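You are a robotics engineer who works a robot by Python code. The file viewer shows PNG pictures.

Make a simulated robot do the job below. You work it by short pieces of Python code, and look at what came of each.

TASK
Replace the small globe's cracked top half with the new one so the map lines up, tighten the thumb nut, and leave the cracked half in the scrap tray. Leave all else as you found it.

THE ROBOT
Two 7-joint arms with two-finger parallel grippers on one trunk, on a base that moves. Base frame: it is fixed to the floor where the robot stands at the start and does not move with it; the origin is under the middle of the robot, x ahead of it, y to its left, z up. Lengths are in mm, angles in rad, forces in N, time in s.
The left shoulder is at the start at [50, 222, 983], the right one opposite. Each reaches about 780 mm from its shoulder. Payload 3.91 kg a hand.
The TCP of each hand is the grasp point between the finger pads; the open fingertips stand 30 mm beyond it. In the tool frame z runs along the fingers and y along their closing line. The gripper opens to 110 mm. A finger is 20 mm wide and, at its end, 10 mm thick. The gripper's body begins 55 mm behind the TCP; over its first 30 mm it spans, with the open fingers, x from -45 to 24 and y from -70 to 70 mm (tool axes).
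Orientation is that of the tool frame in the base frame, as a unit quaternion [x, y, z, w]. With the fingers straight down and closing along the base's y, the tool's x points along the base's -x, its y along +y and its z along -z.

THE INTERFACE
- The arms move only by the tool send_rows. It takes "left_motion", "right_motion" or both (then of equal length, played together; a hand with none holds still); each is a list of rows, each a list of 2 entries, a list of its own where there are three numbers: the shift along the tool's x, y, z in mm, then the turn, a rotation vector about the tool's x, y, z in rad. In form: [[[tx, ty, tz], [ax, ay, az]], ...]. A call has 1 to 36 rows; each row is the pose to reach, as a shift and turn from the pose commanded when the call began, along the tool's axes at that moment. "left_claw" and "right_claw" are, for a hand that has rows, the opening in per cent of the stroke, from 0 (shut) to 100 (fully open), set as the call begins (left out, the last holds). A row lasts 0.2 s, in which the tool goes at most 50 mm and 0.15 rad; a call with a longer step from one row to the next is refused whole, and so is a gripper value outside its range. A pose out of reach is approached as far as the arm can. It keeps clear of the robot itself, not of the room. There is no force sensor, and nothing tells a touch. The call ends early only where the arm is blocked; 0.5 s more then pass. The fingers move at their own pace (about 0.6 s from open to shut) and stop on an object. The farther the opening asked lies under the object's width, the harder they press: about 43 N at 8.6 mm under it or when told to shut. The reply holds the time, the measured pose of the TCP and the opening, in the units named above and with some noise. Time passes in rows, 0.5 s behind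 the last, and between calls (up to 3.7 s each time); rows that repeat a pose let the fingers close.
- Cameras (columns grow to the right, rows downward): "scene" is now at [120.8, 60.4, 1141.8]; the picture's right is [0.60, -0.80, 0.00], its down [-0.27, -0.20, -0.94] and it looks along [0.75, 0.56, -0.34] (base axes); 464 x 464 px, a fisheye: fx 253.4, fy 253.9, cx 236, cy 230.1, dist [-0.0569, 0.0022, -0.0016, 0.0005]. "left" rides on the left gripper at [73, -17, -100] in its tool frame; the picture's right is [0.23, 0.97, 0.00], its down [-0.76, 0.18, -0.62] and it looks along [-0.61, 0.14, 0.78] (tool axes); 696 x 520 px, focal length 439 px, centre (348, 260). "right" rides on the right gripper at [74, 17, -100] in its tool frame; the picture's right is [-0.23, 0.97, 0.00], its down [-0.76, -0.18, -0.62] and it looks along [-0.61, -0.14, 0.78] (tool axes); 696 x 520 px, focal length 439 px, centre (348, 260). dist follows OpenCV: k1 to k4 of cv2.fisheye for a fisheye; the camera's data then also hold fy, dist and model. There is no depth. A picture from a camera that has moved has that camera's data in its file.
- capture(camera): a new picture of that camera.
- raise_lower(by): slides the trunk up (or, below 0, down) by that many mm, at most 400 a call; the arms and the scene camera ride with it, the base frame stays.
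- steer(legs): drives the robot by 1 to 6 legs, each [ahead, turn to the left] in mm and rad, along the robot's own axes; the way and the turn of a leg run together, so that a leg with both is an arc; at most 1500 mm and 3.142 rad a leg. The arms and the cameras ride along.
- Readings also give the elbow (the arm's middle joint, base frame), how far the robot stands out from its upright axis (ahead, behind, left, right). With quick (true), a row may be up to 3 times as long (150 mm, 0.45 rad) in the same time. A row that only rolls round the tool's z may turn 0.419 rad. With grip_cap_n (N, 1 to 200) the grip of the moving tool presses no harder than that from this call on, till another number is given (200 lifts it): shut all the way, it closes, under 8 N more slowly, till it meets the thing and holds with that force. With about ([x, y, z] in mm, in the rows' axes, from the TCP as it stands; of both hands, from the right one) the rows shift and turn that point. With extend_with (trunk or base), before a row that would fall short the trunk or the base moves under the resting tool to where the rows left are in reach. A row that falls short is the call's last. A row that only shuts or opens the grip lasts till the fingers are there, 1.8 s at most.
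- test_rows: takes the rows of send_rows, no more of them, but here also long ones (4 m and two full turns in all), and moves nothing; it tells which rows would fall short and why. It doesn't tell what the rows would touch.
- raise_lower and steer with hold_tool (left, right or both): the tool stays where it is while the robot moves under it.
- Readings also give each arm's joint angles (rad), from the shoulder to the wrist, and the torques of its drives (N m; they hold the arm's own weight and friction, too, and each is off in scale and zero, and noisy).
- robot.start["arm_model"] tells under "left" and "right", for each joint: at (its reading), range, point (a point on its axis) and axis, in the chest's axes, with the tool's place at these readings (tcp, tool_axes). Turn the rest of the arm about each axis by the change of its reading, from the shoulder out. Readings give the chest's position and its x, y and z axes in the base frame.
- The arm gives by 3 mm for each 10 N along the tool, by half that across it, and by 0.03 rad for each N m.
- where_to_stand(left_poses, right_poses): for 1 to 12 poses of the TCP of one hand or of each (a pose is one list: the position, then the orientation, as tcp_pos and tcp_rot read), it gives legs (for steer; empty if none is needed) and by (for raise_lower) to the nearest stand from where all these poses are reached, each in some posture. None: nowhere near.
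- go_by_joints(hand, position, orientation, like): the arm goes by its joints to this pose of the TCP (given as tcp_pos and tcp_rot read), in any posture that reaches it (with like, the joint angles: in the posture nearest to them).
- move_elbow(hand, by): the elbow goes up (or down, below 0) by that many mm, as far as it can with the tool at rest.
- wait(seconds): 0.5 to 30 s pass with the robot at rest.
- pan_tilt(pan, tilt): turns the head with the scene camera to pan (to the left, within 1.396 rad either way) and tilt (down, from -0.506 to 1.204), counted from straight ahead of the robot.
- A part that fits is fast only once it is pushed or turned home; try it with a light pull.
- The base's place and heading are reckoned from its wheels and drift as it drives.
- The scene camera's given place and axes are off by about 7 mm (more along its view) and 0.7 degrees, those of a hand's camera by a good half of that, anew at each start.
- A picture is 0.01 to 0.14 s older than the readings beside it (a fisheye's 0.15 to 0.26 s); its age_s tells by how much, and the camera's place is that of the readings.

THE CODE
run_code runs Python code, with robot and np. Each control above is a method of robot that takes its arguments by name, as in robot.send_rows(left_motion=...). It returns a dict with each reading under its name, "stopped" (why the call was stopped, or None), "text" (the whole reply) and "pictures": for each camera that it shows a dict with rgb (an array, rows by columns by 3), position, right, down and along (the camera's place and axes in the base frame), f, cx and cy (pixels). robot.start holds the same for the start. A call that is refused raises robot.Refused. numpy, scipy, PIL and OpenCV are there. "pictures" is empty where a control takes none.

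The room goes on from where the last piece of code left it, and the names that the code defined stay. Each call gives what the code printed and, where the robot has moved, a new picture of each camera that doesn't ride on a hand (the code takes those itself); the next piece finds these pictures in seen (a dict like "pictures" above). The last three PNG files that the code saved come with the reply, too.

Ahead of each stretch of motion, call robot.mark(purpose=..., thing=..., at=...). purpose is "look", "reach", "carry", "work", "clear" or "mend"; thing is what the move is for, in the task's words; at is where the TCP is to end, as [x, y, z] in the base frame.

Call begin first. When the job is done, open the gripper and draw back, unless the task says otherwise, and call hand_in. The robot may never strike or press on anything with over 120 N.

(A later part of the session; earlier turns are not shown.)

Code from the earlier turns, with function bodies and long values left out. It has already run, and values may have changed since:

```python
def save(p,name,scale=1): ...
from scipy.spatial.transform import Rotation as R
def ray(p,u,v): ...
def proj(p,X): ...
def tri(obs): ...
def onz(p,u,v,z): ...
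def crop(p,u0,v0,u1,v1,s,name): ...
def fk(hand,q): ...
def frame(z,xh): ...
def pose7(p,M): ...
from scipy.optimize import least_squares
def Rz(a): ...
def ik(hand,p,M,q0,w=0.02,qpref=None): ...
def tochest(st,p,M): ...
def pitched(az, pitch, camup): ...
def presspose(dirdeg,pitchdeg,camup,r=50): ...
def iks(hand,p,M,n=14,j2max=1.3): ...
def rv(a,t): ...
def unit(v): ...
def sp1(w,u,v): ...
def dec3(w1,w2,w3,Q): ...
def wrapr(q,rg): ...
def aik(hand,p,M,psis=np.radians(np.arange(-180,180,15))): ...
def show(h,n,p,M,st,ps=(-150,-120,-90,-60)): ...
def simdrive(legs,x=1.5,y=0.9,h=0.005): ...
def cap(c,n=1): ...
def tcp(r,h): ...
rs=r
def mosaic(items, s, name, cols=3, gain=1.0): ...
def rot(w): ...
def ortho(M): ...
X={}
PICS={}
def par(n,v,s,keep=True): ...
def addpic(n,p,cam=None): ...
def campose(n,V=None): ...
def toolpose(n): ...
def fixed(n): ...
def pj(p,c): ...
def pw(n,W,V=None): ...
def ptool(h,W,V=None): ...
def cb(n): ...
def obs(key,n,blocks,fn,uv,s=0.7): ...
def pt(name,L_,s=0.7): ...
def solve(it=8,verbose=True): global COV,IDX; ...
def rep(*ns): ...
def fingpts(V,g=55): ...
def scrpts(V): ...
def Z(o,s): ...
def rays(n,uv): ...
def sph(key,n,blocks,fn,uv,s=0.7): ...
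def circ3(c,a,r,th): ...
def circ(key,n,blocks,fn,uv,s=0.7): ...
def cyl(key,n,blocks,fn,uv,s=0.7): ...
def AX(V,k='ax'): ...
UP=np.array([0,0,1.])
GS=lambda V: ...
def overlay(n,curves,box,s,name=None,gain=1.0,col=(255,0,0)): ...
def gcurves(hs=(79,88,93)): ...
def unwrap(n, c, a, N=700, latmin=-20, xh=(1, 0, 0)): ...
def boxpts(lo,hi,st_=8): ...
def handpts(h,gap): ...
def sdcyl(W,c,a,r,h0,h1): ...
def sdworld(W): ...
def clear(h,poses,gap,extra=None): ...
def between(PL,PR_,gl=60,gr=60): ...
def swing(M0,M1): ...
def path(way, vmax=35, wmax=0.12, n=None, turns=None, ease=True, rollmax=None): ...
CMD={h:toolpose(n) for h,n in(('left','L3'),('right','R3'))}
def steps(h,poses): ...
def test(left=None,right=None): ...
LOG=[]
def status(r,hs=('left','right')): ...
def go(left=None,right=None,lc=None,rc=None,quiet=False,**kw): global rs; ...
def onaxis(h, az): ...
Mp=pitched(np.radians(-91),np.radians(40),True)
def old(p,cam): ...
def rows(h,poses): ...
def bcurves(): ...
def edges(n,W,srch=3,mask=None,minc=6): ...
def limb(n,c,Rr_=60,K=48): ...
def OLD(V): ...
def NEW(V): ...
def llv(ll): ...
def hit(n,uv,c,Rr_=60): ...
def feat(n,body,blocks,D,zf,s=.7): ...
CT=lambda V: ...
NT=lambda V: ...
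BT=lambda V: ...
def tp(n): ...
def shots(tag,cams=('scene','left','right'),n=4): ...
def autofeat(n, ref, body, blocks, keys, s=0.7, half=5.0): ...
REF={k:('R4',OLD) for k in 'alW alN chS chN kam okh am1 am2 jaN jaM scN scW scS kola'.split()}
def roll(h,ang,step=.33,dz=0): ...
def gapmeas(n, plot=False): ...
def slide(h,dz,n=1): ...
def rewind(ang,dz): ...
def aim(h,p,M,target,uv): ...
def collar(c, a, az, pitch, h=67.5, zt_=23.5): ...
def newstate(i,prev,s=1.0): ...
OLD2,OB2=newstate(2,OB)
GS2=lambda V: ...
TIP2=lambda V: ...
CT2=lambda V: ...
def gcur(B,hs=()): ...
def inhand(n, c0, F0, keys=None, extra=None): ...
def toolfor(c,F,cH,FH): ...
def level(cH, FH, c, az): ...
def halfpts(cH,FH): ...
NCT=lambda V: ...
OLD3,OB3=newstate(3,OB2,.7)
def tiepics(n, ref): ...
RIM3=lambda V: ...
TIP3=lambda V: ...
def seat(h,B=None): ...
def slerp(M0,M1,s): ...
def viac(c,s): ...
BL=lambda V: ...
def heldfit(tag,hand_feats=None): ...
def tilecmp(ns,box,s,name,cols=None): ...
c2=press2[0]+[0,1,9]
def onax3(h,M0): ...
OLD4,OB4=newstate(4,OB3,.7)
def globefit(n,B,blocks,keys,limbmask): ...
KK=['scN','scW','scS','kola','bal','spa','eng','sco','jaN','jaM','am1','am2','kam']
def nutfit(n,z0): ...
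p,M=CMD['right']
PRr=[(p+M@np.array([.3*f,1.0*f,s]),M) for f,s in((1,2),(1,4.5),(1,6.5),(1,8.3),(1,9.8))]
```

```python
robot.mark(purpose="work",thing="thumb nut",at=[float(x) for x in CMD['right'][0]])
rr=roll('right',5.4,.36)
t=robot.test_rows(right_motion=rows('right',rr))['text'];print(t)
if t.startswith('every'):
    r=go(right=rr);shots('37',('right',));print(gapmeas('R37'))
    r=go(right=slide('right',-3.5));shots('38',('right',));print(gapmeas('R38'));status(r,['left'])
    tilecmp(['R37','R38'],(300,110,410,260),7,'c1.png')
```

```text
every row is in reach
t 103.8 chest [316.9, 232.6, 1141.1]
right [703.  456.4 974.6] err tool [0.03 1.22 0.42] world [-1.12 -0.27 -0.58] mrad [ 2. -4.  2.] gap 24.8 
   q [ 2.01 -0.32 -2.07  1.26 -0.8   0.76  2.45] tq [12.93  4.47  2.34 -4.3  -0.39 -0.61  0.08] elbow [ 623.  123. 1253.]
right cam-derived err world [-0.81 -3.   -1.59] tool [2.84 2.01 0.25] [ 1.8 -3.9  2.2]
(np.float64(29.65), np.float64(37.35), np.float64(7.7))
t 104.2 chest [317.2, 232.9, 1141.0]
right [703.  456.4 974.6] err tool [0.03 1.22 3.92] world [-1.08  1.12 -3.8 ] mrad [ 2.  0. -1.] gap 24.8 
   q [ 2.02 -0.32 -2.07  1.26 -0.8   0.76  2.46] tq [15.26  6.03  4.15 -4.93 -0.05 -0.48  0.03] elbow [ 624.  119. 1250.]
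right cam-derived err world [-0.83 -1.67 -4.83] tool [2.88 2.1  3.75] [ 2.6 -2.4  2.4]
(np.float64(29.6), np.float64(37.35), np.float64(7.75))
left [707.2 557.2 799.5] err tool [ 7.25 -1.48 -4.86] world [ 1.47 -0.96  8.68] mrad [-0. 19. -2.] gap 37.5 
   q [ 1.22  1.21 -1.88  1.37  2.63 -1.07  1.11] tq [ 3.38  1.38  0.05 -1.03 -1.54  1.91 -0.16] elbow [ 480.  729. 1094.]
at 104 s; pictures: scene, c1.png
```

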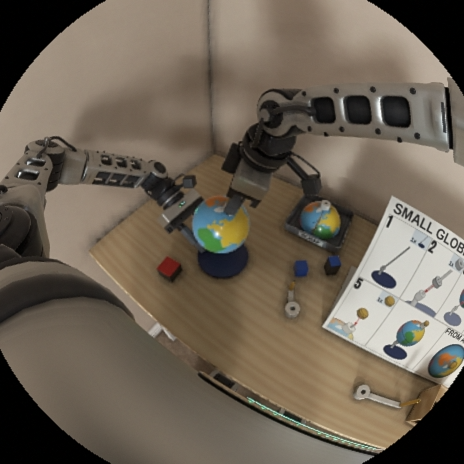

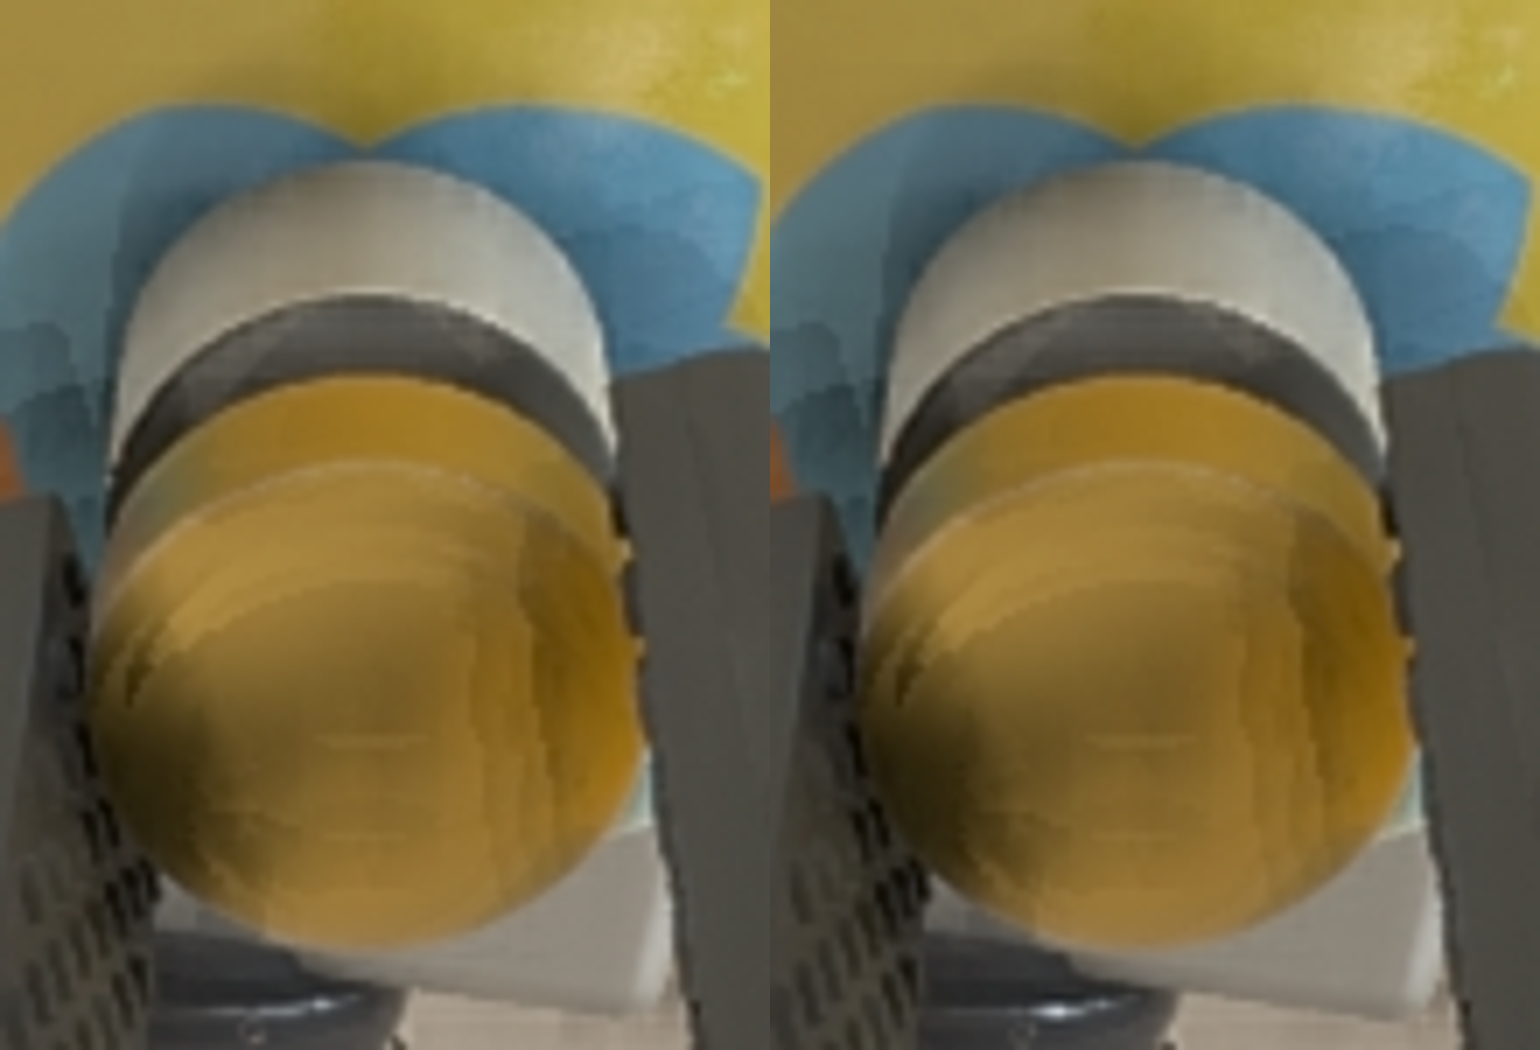

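```python
def tighten(dz,ang,tag,cap_=22):
    go(right=slide('right',dz),rc=36,quiet=True)
    go(right=roll('right',-5.4,.40),quiet=True)
    go(right=[CMD['right']],rc=0,quiet=True,grip_cap_n=cap_)
    shots(tag+'a',('right',),2);print('before',gapmeas('R'+tag+'a'),'tq7',rs['right_joint torques'][6])
    r=go(right=roll('right',ang,.36));shots(tag,('right',));print('after',gapmeas('R'+tag));return r
r=tighten(3.0,5.4,'39')
if abs(r['right_joint torques'][6])<.2 and not r['stopped']: r=tighten(.86,5.4,'40')
status(r,['left'])
tilecmp(['R5',[k for k in PICS][-1]],(300,110,410,260),7,'c1.png')
```

```text
right cam-derived err world [ 0.18 -1.41 -0.79] tool [ 1.33 -0.93  0.17] [ 4.6 -2.6  0.4]
before (np.float64(29.3), np.float64(36.7), np.float64(7.4)) tq7 -0.03
t 113.0 chest [319.4, 231.3, 1143.3]
right [703.9 455.8 975. ] err tool [0.73 0.53 0.32] world [-0.21 -0.67 -0.64] mrad [1. 4. 3.] gap 25.1 
   q [ 2.   -0.32 -2.05  1.25 -0.83  0.78  2.47] tq [12.83  4.06  4.21 -4.36  0.08 -1.07  0.03] elbow [ 622.  120. 1250.]
right cam-derived err world [-0.59 -2.01 -1.7 ] tool [2.11 1.49 0.77] [2.  3.5 2.5]
after (np.float64(29.2), np.float64(35.8), np.float64(6.6))
right cam-derived err world [ 0.21 -2.54  0.57] tool [ 1.73 -1.21 -1.53] [ 5.1 -4.1 -0.9]
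before (np.float64(27.5), np.float64(34.05), np.float64(6.55)) tq7 -0.02
t 121.9 chest [318.1, 232.7, 1145.4]
right [704.6 455.2 973.6] err tool [2.01 0.31 0.51] world [ 0.48 -1.62 -1.25] mrad [0. 0. 4.] gap 24.7 
   q [ 1.98 -0.31 -2.04  1.25 -0.87  0.78  2.49] tq [13.39  4.63  4.85 -4.92 -0.01 -1.37  0.09] elbow [ 627.  119. 1244.]
right cam-derived err world [ 0.51 -2.13 -1.39] tool [2.51 0.47 0.44] [1.4 1.2 3. ]
after (np.float64(27.65), np.float64(33.1), np.float64(5.45))
left [707.4 557.1 799.5] err tool [ 7.31 -1.68 -4.79] world [ 1.67 -1.06  8.68] mrad [-3. 19. -3.] gap 37.5 
   q [ 1.21  1.2  -1.88  1.36  2.64 -1.07  1.1 ] tq [ 2.94  1.54  0.36 -1.31 -1.37  1.73 -0.16] elbow [ 483.  725. 1095.]
at 122 s; pictures: scene, c1.png
```

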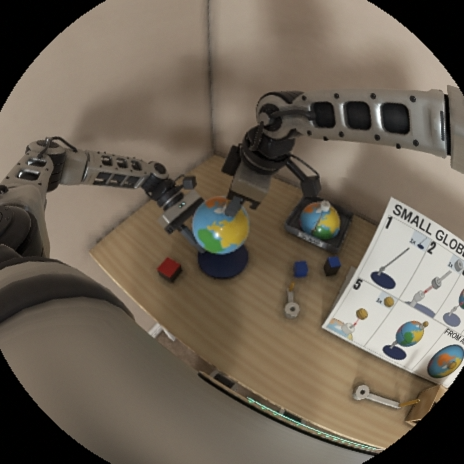

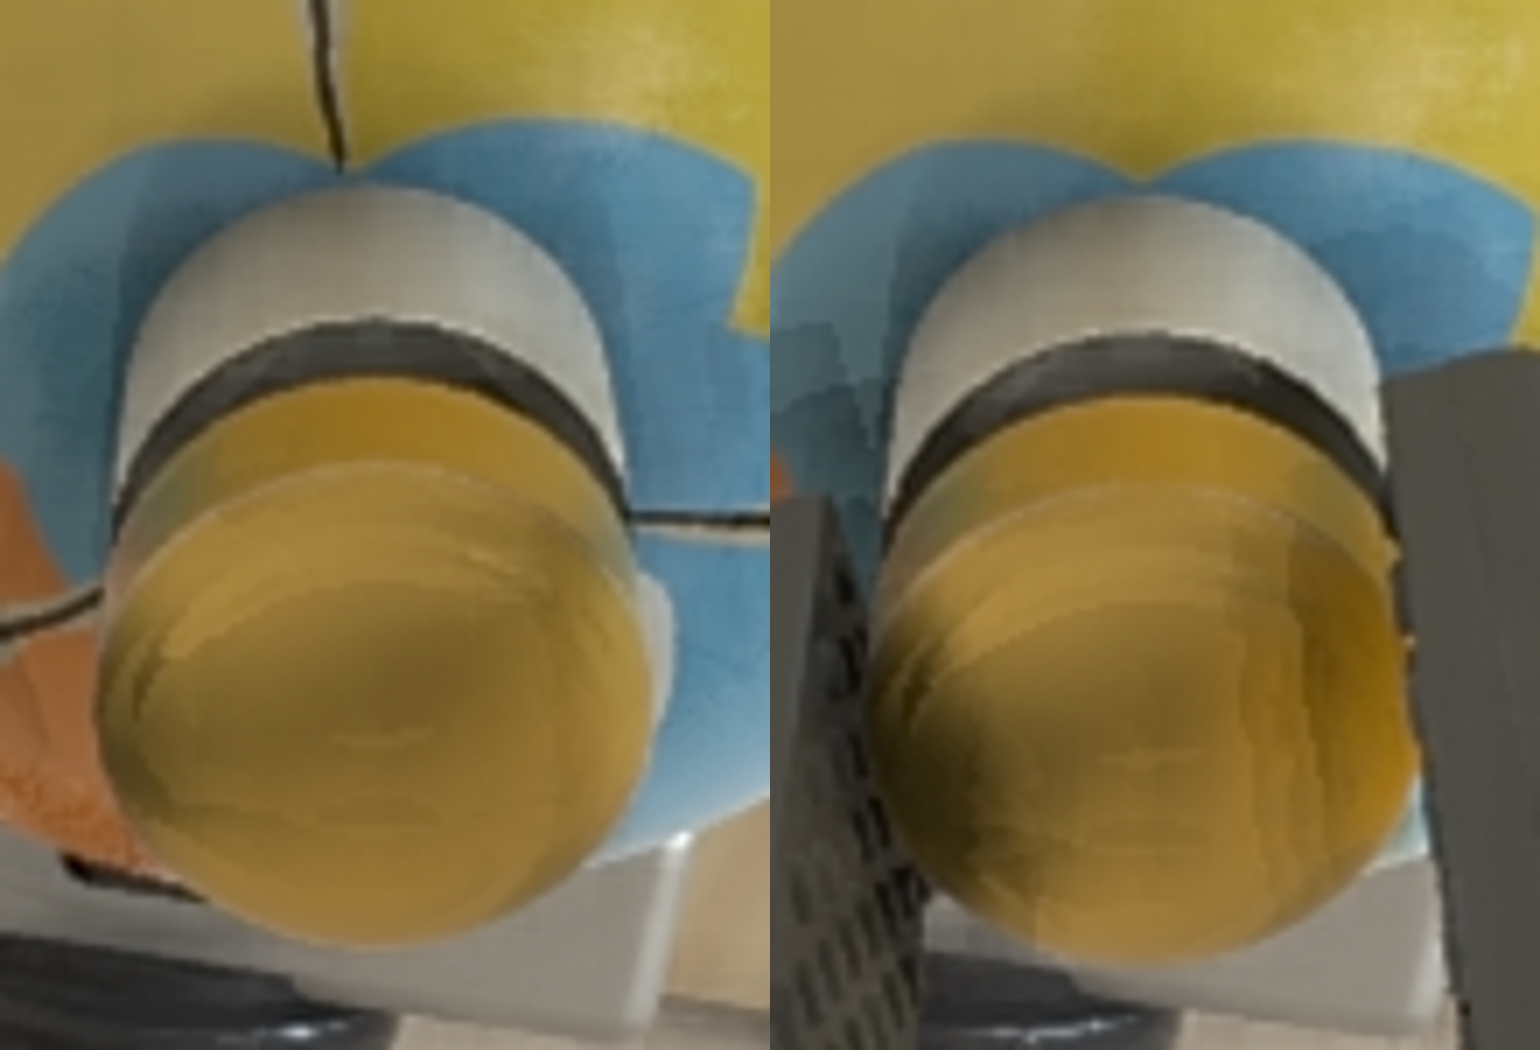

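```python
go(right=slide('right',-.3),rc=36,quiet=True)
go(right=roll('right',-5.4,.40),quiet=True)
go(right=[CMD['right']],rc=0,quiet=True,grip_cap_n=22)
tot=0
for i,ang in enumerate((2.0,.6,.6,.6)):
    r=go(right=roll('right',ang,.25),quiet=True);tot+=ang
    shots('41_%d'%i,('right',),3);e=R.from_matrix(CMD['right'][1].T@tcp(r,'right')[1]).as_rotvec()*1000
    print(tot,'tq7',r['right_joint torques'][6],'rot err',e.round(),gapmeas('R41_%d'%i),'gap',r['right_finger_gap'])
    if abs(r['right_joint torques'][6])>.22 or r['stopped']: break
status(r);shots('41',('left',))
overlay('L41',[],(0,0,696,400),2,'l.png',1.5);overlay('R41_%d'%i,[],(200,40,500,300),4,'r.png')
```

```text
right cam-derived err world [ 0.53 -1.69 -2.51] tool [-2.34 -1.11  1.65] [-2.5 -4.5  4.9]
2.0 tq7 0.06 rot err [-1. -6.  2.] (np.float64(28.9), np.float64(33.05), np.float64(4.15)) gap 25.0
right cam-derived err world [ 0.02 -1.53 -2.13] tool [-2.24 -0.11  1.35] [-3.9 -1.6 -3.8]
2.6 tq7 0.14 rot err [-4.  1. -4.] (np.float64(25.35), np.float64(28.95), np.float64(3.6)) gap 24.9
right cam-derived err world [ 1.2  -2.2  -1.99] tool [-1.75  2.49  0.98] [-6.9  3.3  0.9]
3.2 tq7 0.05 rot err [-8.  7.  0.] (np.float64(26.1), np.float64(29.9), np.float64(3.8)) gap 24.9
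right cam-derived err world [ 1.57 -2.36 -2.15] tool [0.21 3.39 1.06] [-2.   0.5 -0.6]
3.8000000000000003 tq7 0.14 rot err [-4. -1. -1.] (np.float64(27.45), np.float64(31.75), np.float64(4.3)) gap 24.8
left [708.9 555.7 798.6] err tool [ 7.5  -3.21 -3.16] world [ 3.17 -2.46  7.78] mrad [-5. 16.  1.] gap 37.5 
   q [ 1.22  1.21 -1.88  1.37  2.63 -1.07  1.11] tq [ 2.92  1.45  0.37 -0.73 -1.29  1.74 -0.13] elbow [ 480.  726. 1091.]
right [704.2 455.4 972.4] err tool [-0.86  2.11  1.99] world [ 0.08 -1.3  -2.73] mrad [-4. -1. -1.] gap 24.8 
   q [ 1.83 -0.25 -1.85  1.25 -1.16  0.94  0.99] tq [14.15  2.82  5.86 -3.26  0.02 -1.26  0.14] elbow [ 646.  102. 1208.]
left cam-derived err world [1.54 0.32 8.67] tool [ 6.52 -1.52 -5.74] [-4.  17.   0.5]
at 133 s; pictures: scene, l.png, r.png
```

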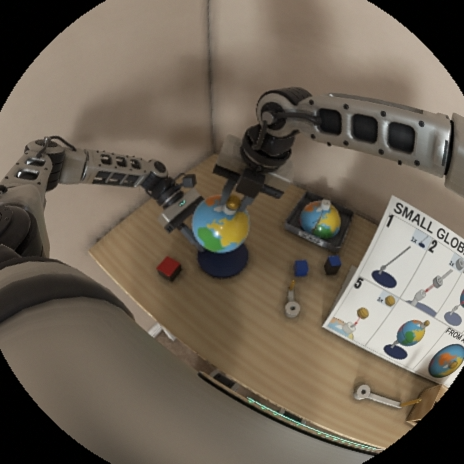

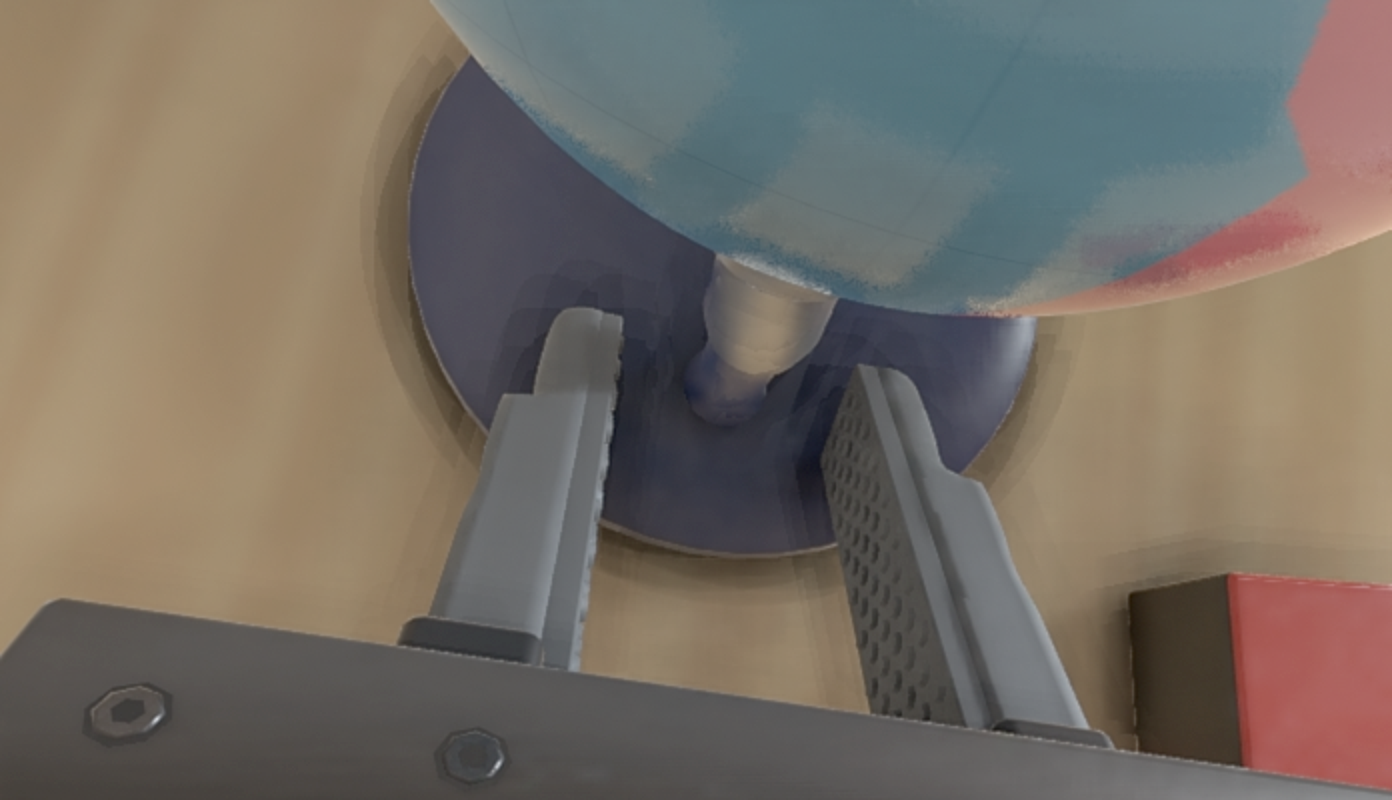

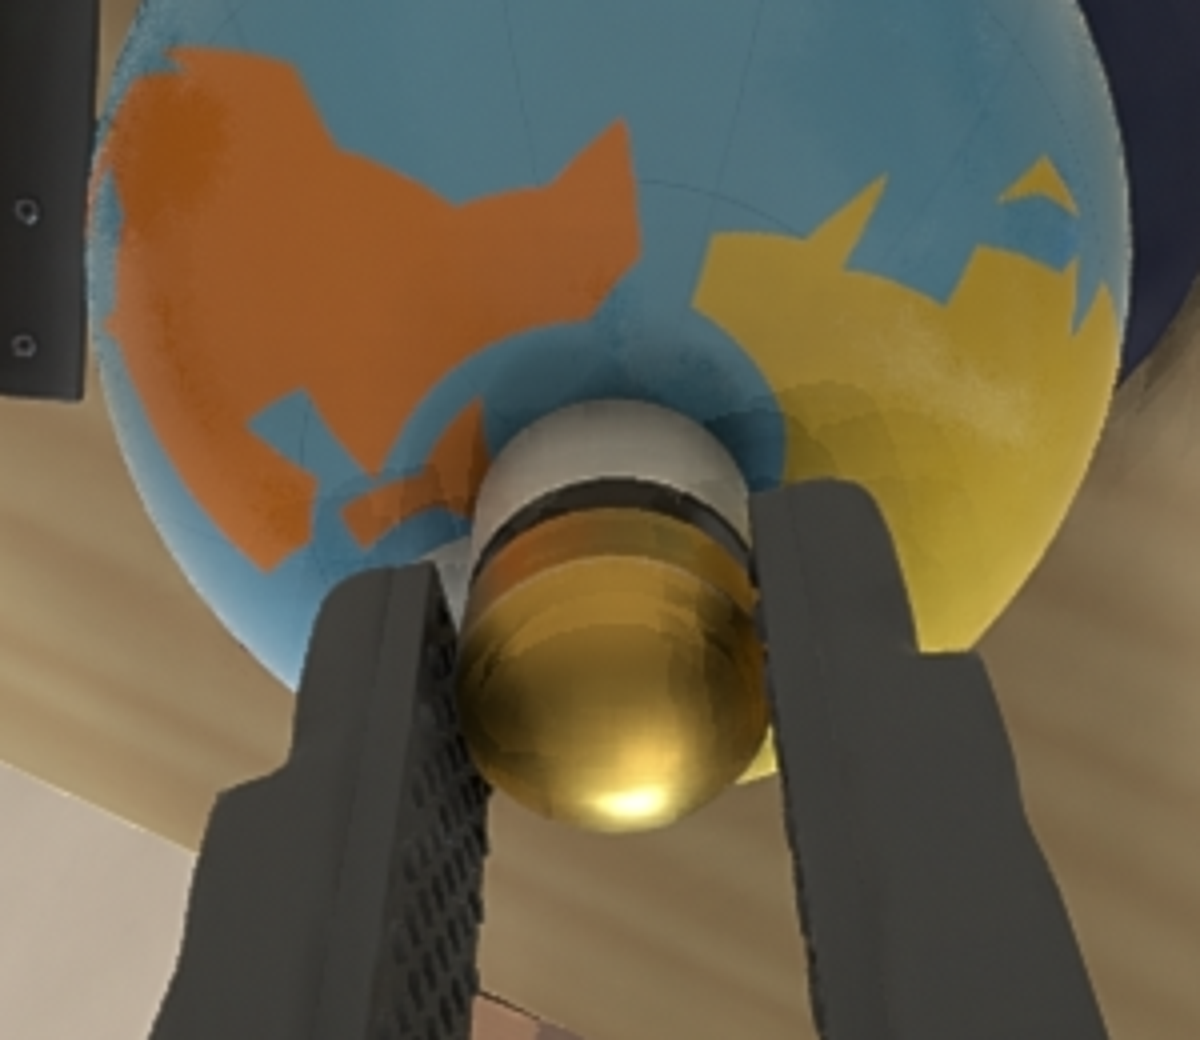

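```python
tilecmp(['R41_0','R41_1','R41_2','R41_3','R6','R40'],(305,135,405,260),5,'c1.png',3)
for i,r_ in enumerate(LOG):
    print(i,r_['time_s'],r_['right_joint angles'][6],r_['right_joint torques'][6],r_['right_finger_gap'],end=' | ')
```

```text
0 21.5 2.3 -0.07 49.9 | 1 23.9 2.412 -0.01 49.9 | 2 24.5 2.426 -0.03 24.6 | 3 26.1 1.71 -0.01 24.6 | 4 29.3 -2.747 0.0 24.6 | 5 29.6 -2.745 0.03 24.6 | 6 30.4 -2.744 -0.04 39.6 | 7 33.7 2.449 -0.01 39.6 | 8 34.2 2.449 -0.07 24.4 | 9 37.9 -2.74 -0.08 24.4 | 10 38.8 -2.74 0.03 39.7 | 11 42.0 2.519 -0.03 39.7 | 12 43.0 2.519 0.01 25.0 | 13 46.9 -2.744 -0.01 24.9 | 14 47.8 -2.74 0.05 39.8 | 15 51.2 2.519 -0.01 39.8 | 16 51.7 2.52 -0.04 24.9 | 17 55.4 -2.742 -0.03 24.9 | 18 62.1 -1.545 0.06 24.9 | 19 63.6 -1.545 0.01 24.9 | 20 64.8 -1.543 0.0 24.9 | 21 66.0 -1.543 -0.02 24.9 | 22 70.3 -1.545 -0.01 24.9 | 23 71.8 -1.541 0.02 24.9 | 24 72.9 -1.541 0.01 24.9 | 25 76.5 -1.541 0.0 24.9 | 26 77.8 -1.541 0.0 24.9 | 27 79.0 -1.541 0.04 24.9 | 28 84.6 -1.541 -0.01 24.9 | 29 86.4 -1.541 0.02 24.9 | 30 88.7 -1.541 0.0 24.9 | 31 90.3 -1.541 0.01 24.9 | 32 90.9 -1.541 0.0 24.9 | 33 98.1 -2.731 -0.02 24.9 | 34 99.0 -2.745 0.0 24.9 | 35 100.2 -2.747 0.01 24.9 | 36 103.8 2.452 0.08 24.8 | 37 104.2 2.456 0.03 24.8 | 38 105.1 2.456 -0.01 39.9 | 39 108.4 -2.738 0.0 39.9 | 40 109.3 -2.74 -0.03 25.3 | 41 113.0 2.471 0.03 25.1 | 42 113.7 2.471 -0.06 40.3 | 43 117.1 -2.74 -0.02 40.3 | 44 118.1 -2.74 -0.02 24.8 | 45 121.9 2.487 0.09 24.7 | 46 123.1 2.489 -0.01 39.6 | 47 126.4 -2.747 0.01 39.6 | 48 127.4 -2.74 0.04 25.1 | 49 129.4 -0.749 0.06 25.0 | 50 130.3 -0.168 0.14 24.9 | 51 131.2 0.424 0.05 24.9 | 52 133.1 0.995 0.14 24.8 |
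at 133 s; pictures: c1.png
```

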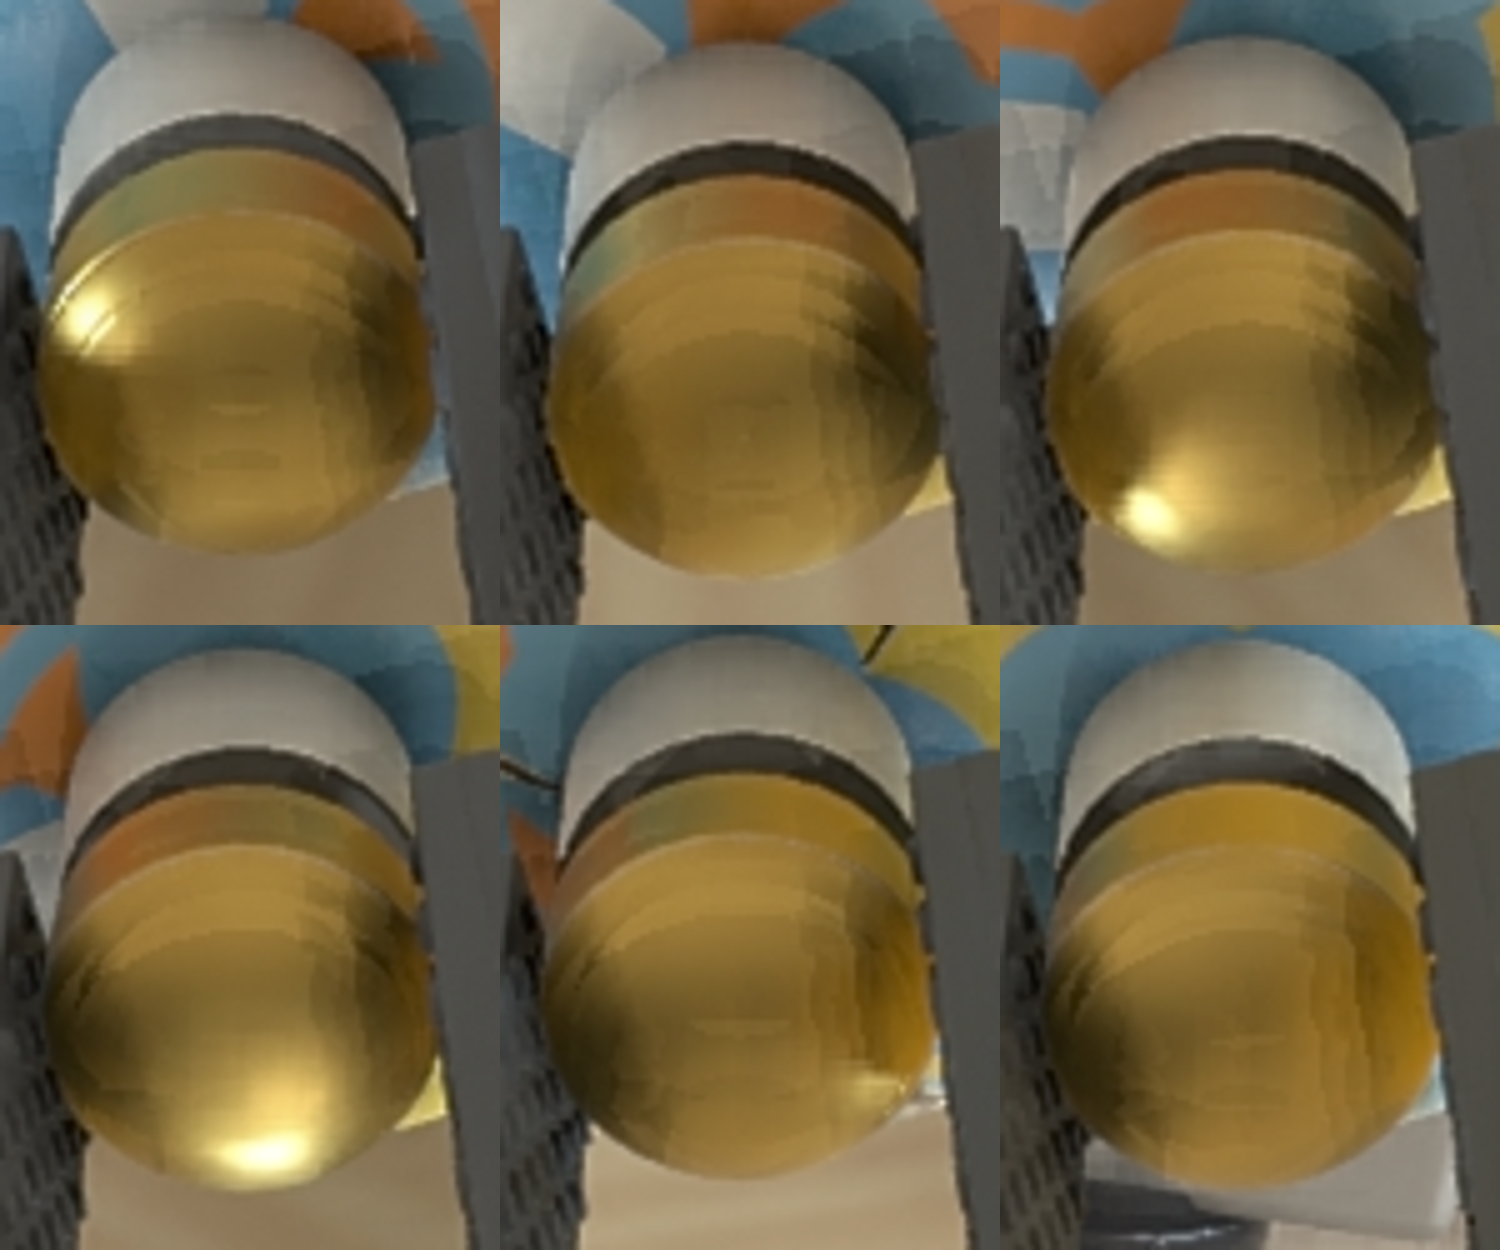

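```python
r=go(right=[CMD['right']]+roll('right',.8,.14),rc=0,grip_cap_n=200);status(r,['left'])
shots('42',('right','left'));print(gapmeas('R42'),'found, 0.13 mm loosened:',gapmeas('R6'))
tilecmp(['R6','R42'],(305,135,405,260),7,'c1.png',2)
overlay('L42',[],(0,0,696,400),2,'l.png',1.5)
```

```text
t 135.0 chest [318.8, 231.5, 1139.2]
right [702.9 455.3 974.4] err tool [-0.54  1.92  0.1 ] world [-1.22 -1.4  -0.73] mrad [-0.  1. -9.] gap 24.9 
   q [ 1.9  -0.27 -1.93  1.25 -1.04  0.87  1.75] tq [13.71  3.13  5.56 -4.8   0.1  -1.38  0.38] elbow [ 638.  110. 1222.]
left [707.8 558.  799.3] err tool [ 6.57 -2.07 -5.36] world [ 2.07 -0.16  8.48] mrad [-6. 21. -6.] gap 37.6 
   q [ 1.22  1.21 -1.88  1.36  2.63 -1.08  1.12] tq [ 2.44 -0.65 -0.58 -0.38 -1.47  1.84 -0.25] elbow [ 480.  726. 1091.]
right cam-derived err world [ 0.76 -1.5  -2.08] tool [1.5  1.78 1.32] [ -1.9  -0.1 -10.9]
left cam-derived err world [1.8  0.7  9.44] tool [ 6.9  -1.71 -6.5 ] [-4.1 19.1 -6.9]
(np.float64(37.95), np.float64(40.1), np.float64(2.15)) found, 0.13 mm loosened: (np.float64(29.1), np.float64(33.9), np.float64(4.8))
at 135 s; pictures: scene, c1.png, l.png
```

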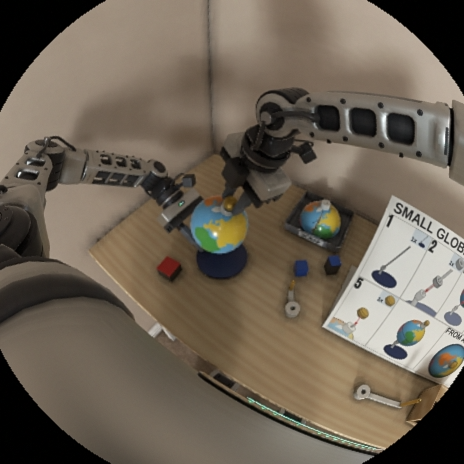

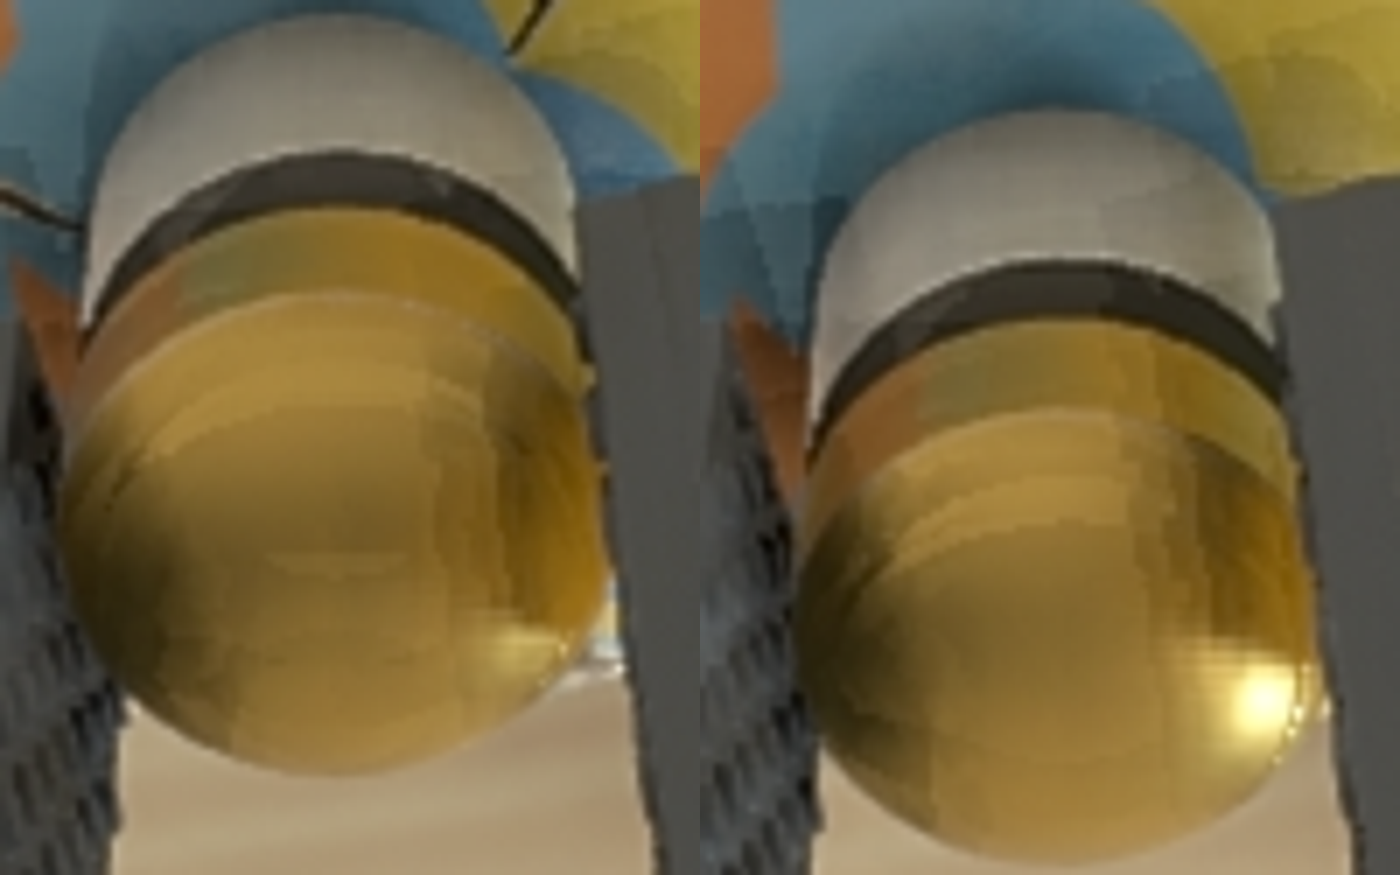

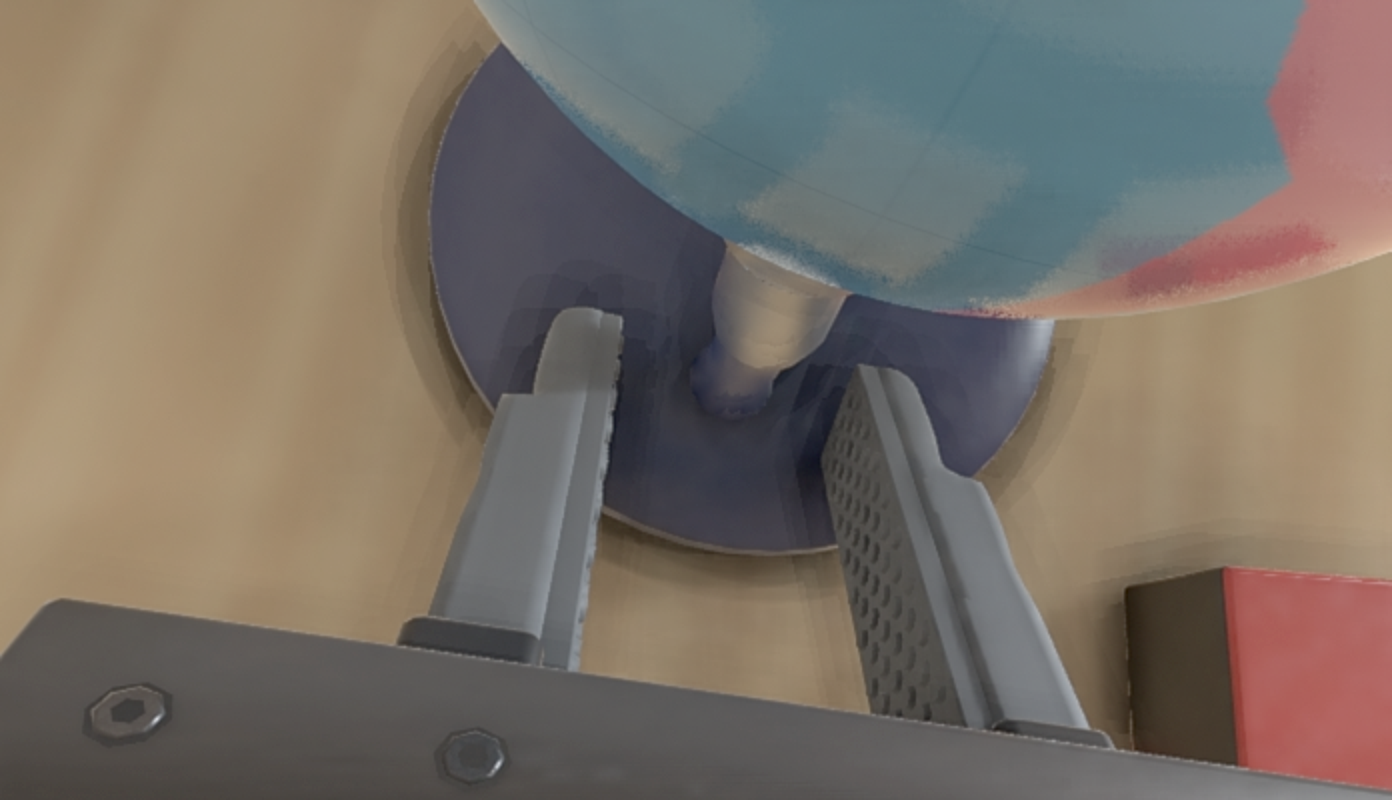

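```python
p,M=CMD['right'];a=AX(X,'ax3')
endR=(p+a*95+[-15,-45,-10],M);endL=(c2+[0,45,95],pitched(np.radians(-91),np.radians(52),True))
robot.mark(purpose="clear",thing="thumb nut",at=[float(x) for x in endR[0]])
r=go(right=[CMD['right']],rc=60);shots('43',('right','left'));print(gapmeas('R43'))
overlay('L43',[],(0,0,696,400),2,'l.png',1.5);overlay('R43',[],(200,40,500,300),4,'r.png')
```

```text
t 136.4 chest [318.7, 231.7, 1139.2]
right [703.3 455.6 974.5] err tool [-0.29  1.47  0.13] world [-0.82 -1.1  -0.63] mrad [4. 9. 4.] gap 66.4 
   q [ 1.9  -0.27 -1.93  1.26 -1.05  0.86  1.77] tq [12.27  2.36  4.23 -3.27 -0.04 -0.6   0.04] elbow [ 638.  113. 1225.]
right cam-derived err world [ 0.06 -2.15 -1.83] tool [1.07 2.48 0.82] [3.6 9.5 2.9]
left cam-derived err world [1.66 0.6  9.23] tool [ 6.8  -1.58 -6.29] [-3.9 19.1 -6.3]
(np.float64(37.75), np.float64(48.9), np.float64(11.15))
at 136 s; pictures: scene, l.png, r.png
```

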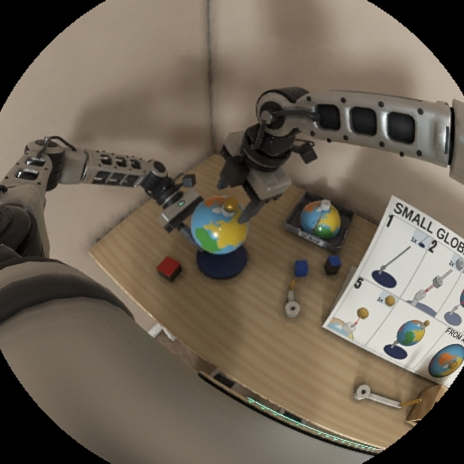

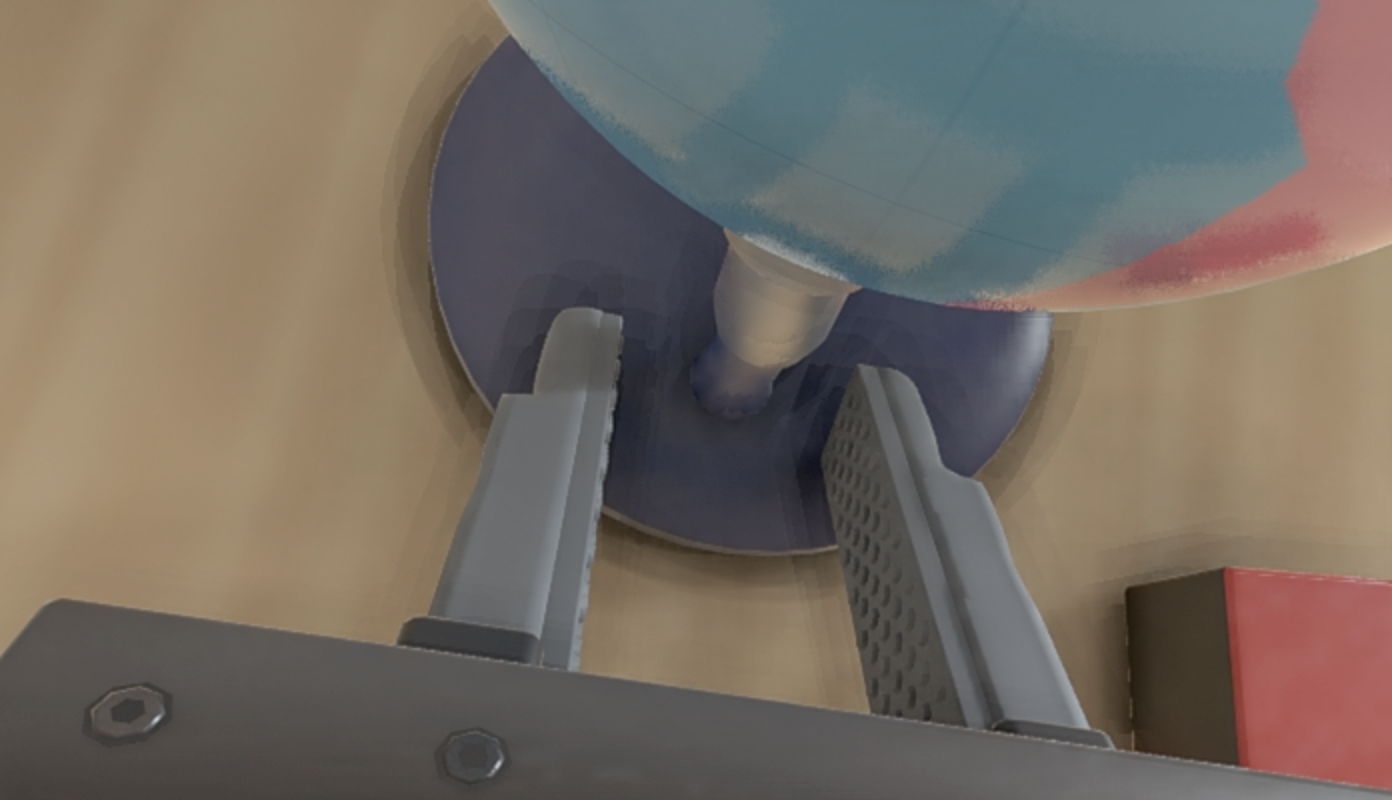

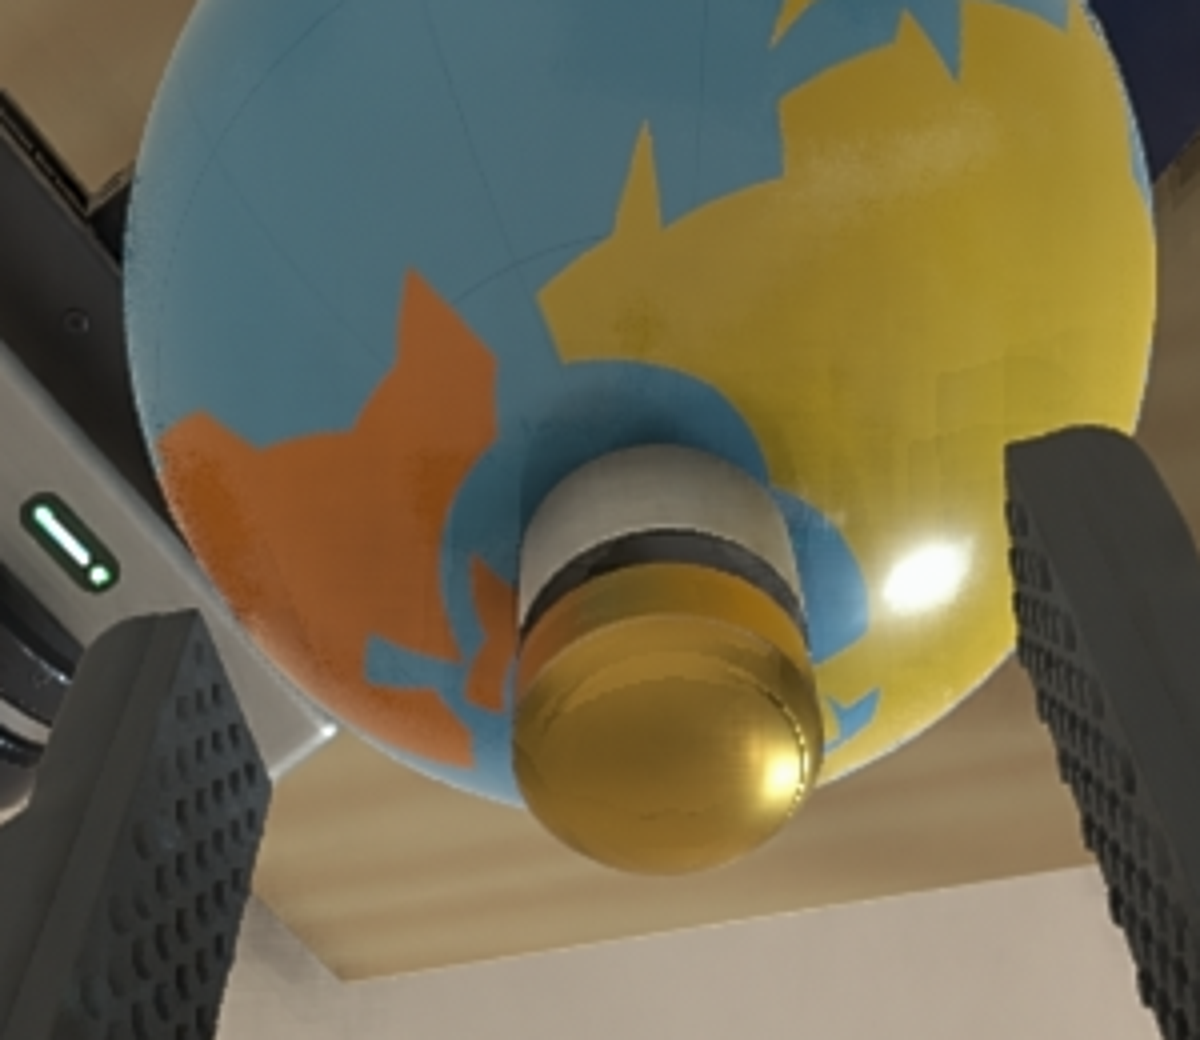

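```python
midL=(c2+[0,14,26],Mp);midR=(p+a*38,M)
PL1=[(c2+[0,0,-2],Mp),(c2+[0,2,6],Mp),(c2+[0,8,17],Mp),midL];PR1=[(p+a*s,M) for s in(4,13,25,38)]
endL=(c2+[0,62,135],pitched(np.radians(-91),np.radians(58),True));endR=(p+a*105+[-10,-40,-10],M)
PL2=path([midL,endL],n=7);PR2=path([midR,endR],n=7)
print(clear('left',PL2,110),clear('right',PR2,110),between(PL1+PL2,PR1+PR2,110,110),[round(float((q-190*m[:,2])[1])) for q,m in PL2])
t=robot.test_rows(left_motion=rows('left',PL1+PL2),right_motion=rows('right',PR1+PR2))['text'];print(t)
if t.startswith('every'):
    robot.mark(purpose="clear",thing="small globe",at=[float(x) for x in endR[0]])
    go(PL1,PR1,quiet=True);r=go(PL2,PR2,lc=100,rc=100);shots('44')
    save(PICS['L44'],'l.png',2);save(PICS['R44'],'r.png',2)
    mosaic([(PICS['S3'],140,160,240,180),(PICS['S44'],140,160,240,180)],4,'s.png',1)
```

```text
{'f.globe': 29, 'f.table': 44, 'b.globe': 44, 'b.wall': 49} {'f.nut': 49} 51 [719, 720, 721, 722, 722, 722, 722]
every row is in reach
t 140.1 chest [318.2, 233.1, 1140.0]
left [706.2 621.3 934.5] err tool [-0.3  -0.46  0.19] world [ 0.47  0.14 -0.32] mrad [ 5.  4. -1.] gap 110.0 
   q [ 1.58  1.45 -1.73  1.61  2.13 -1.36  1.61] tq [ 6.31  0.37  5.62  0.24  0.56  0.2  -0.04] elbow [ 424.  749. 1136.]
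right [ 692.2  374.6 1059.3] err tool [-0.28  1.45  1.84] world [-0.79 -0.41 -2.19] mrad [ 2. 10.  4.] gap 110.1 
   q [ 2.1   0.03 -1.83  1.58 -0.99  0.95  1.8 ] tq [11.62  2.26  4.11 -3.88  0.03 -0.47 -0.05] elbow [ 629.   22. 1284.]
left cam-derived err world [ 0.84  1.11 -0.95] tool [-1.46 -0.82  0.21] [ 3.4  5.  -0.3]
right cam-derived err world [ 0.58 -2.33 -1.74] tool [1.59 2.41 0.68] [2.8 6.5 0.5]
at 140 s; pictures: scene, l.png, r.png, s.png
```

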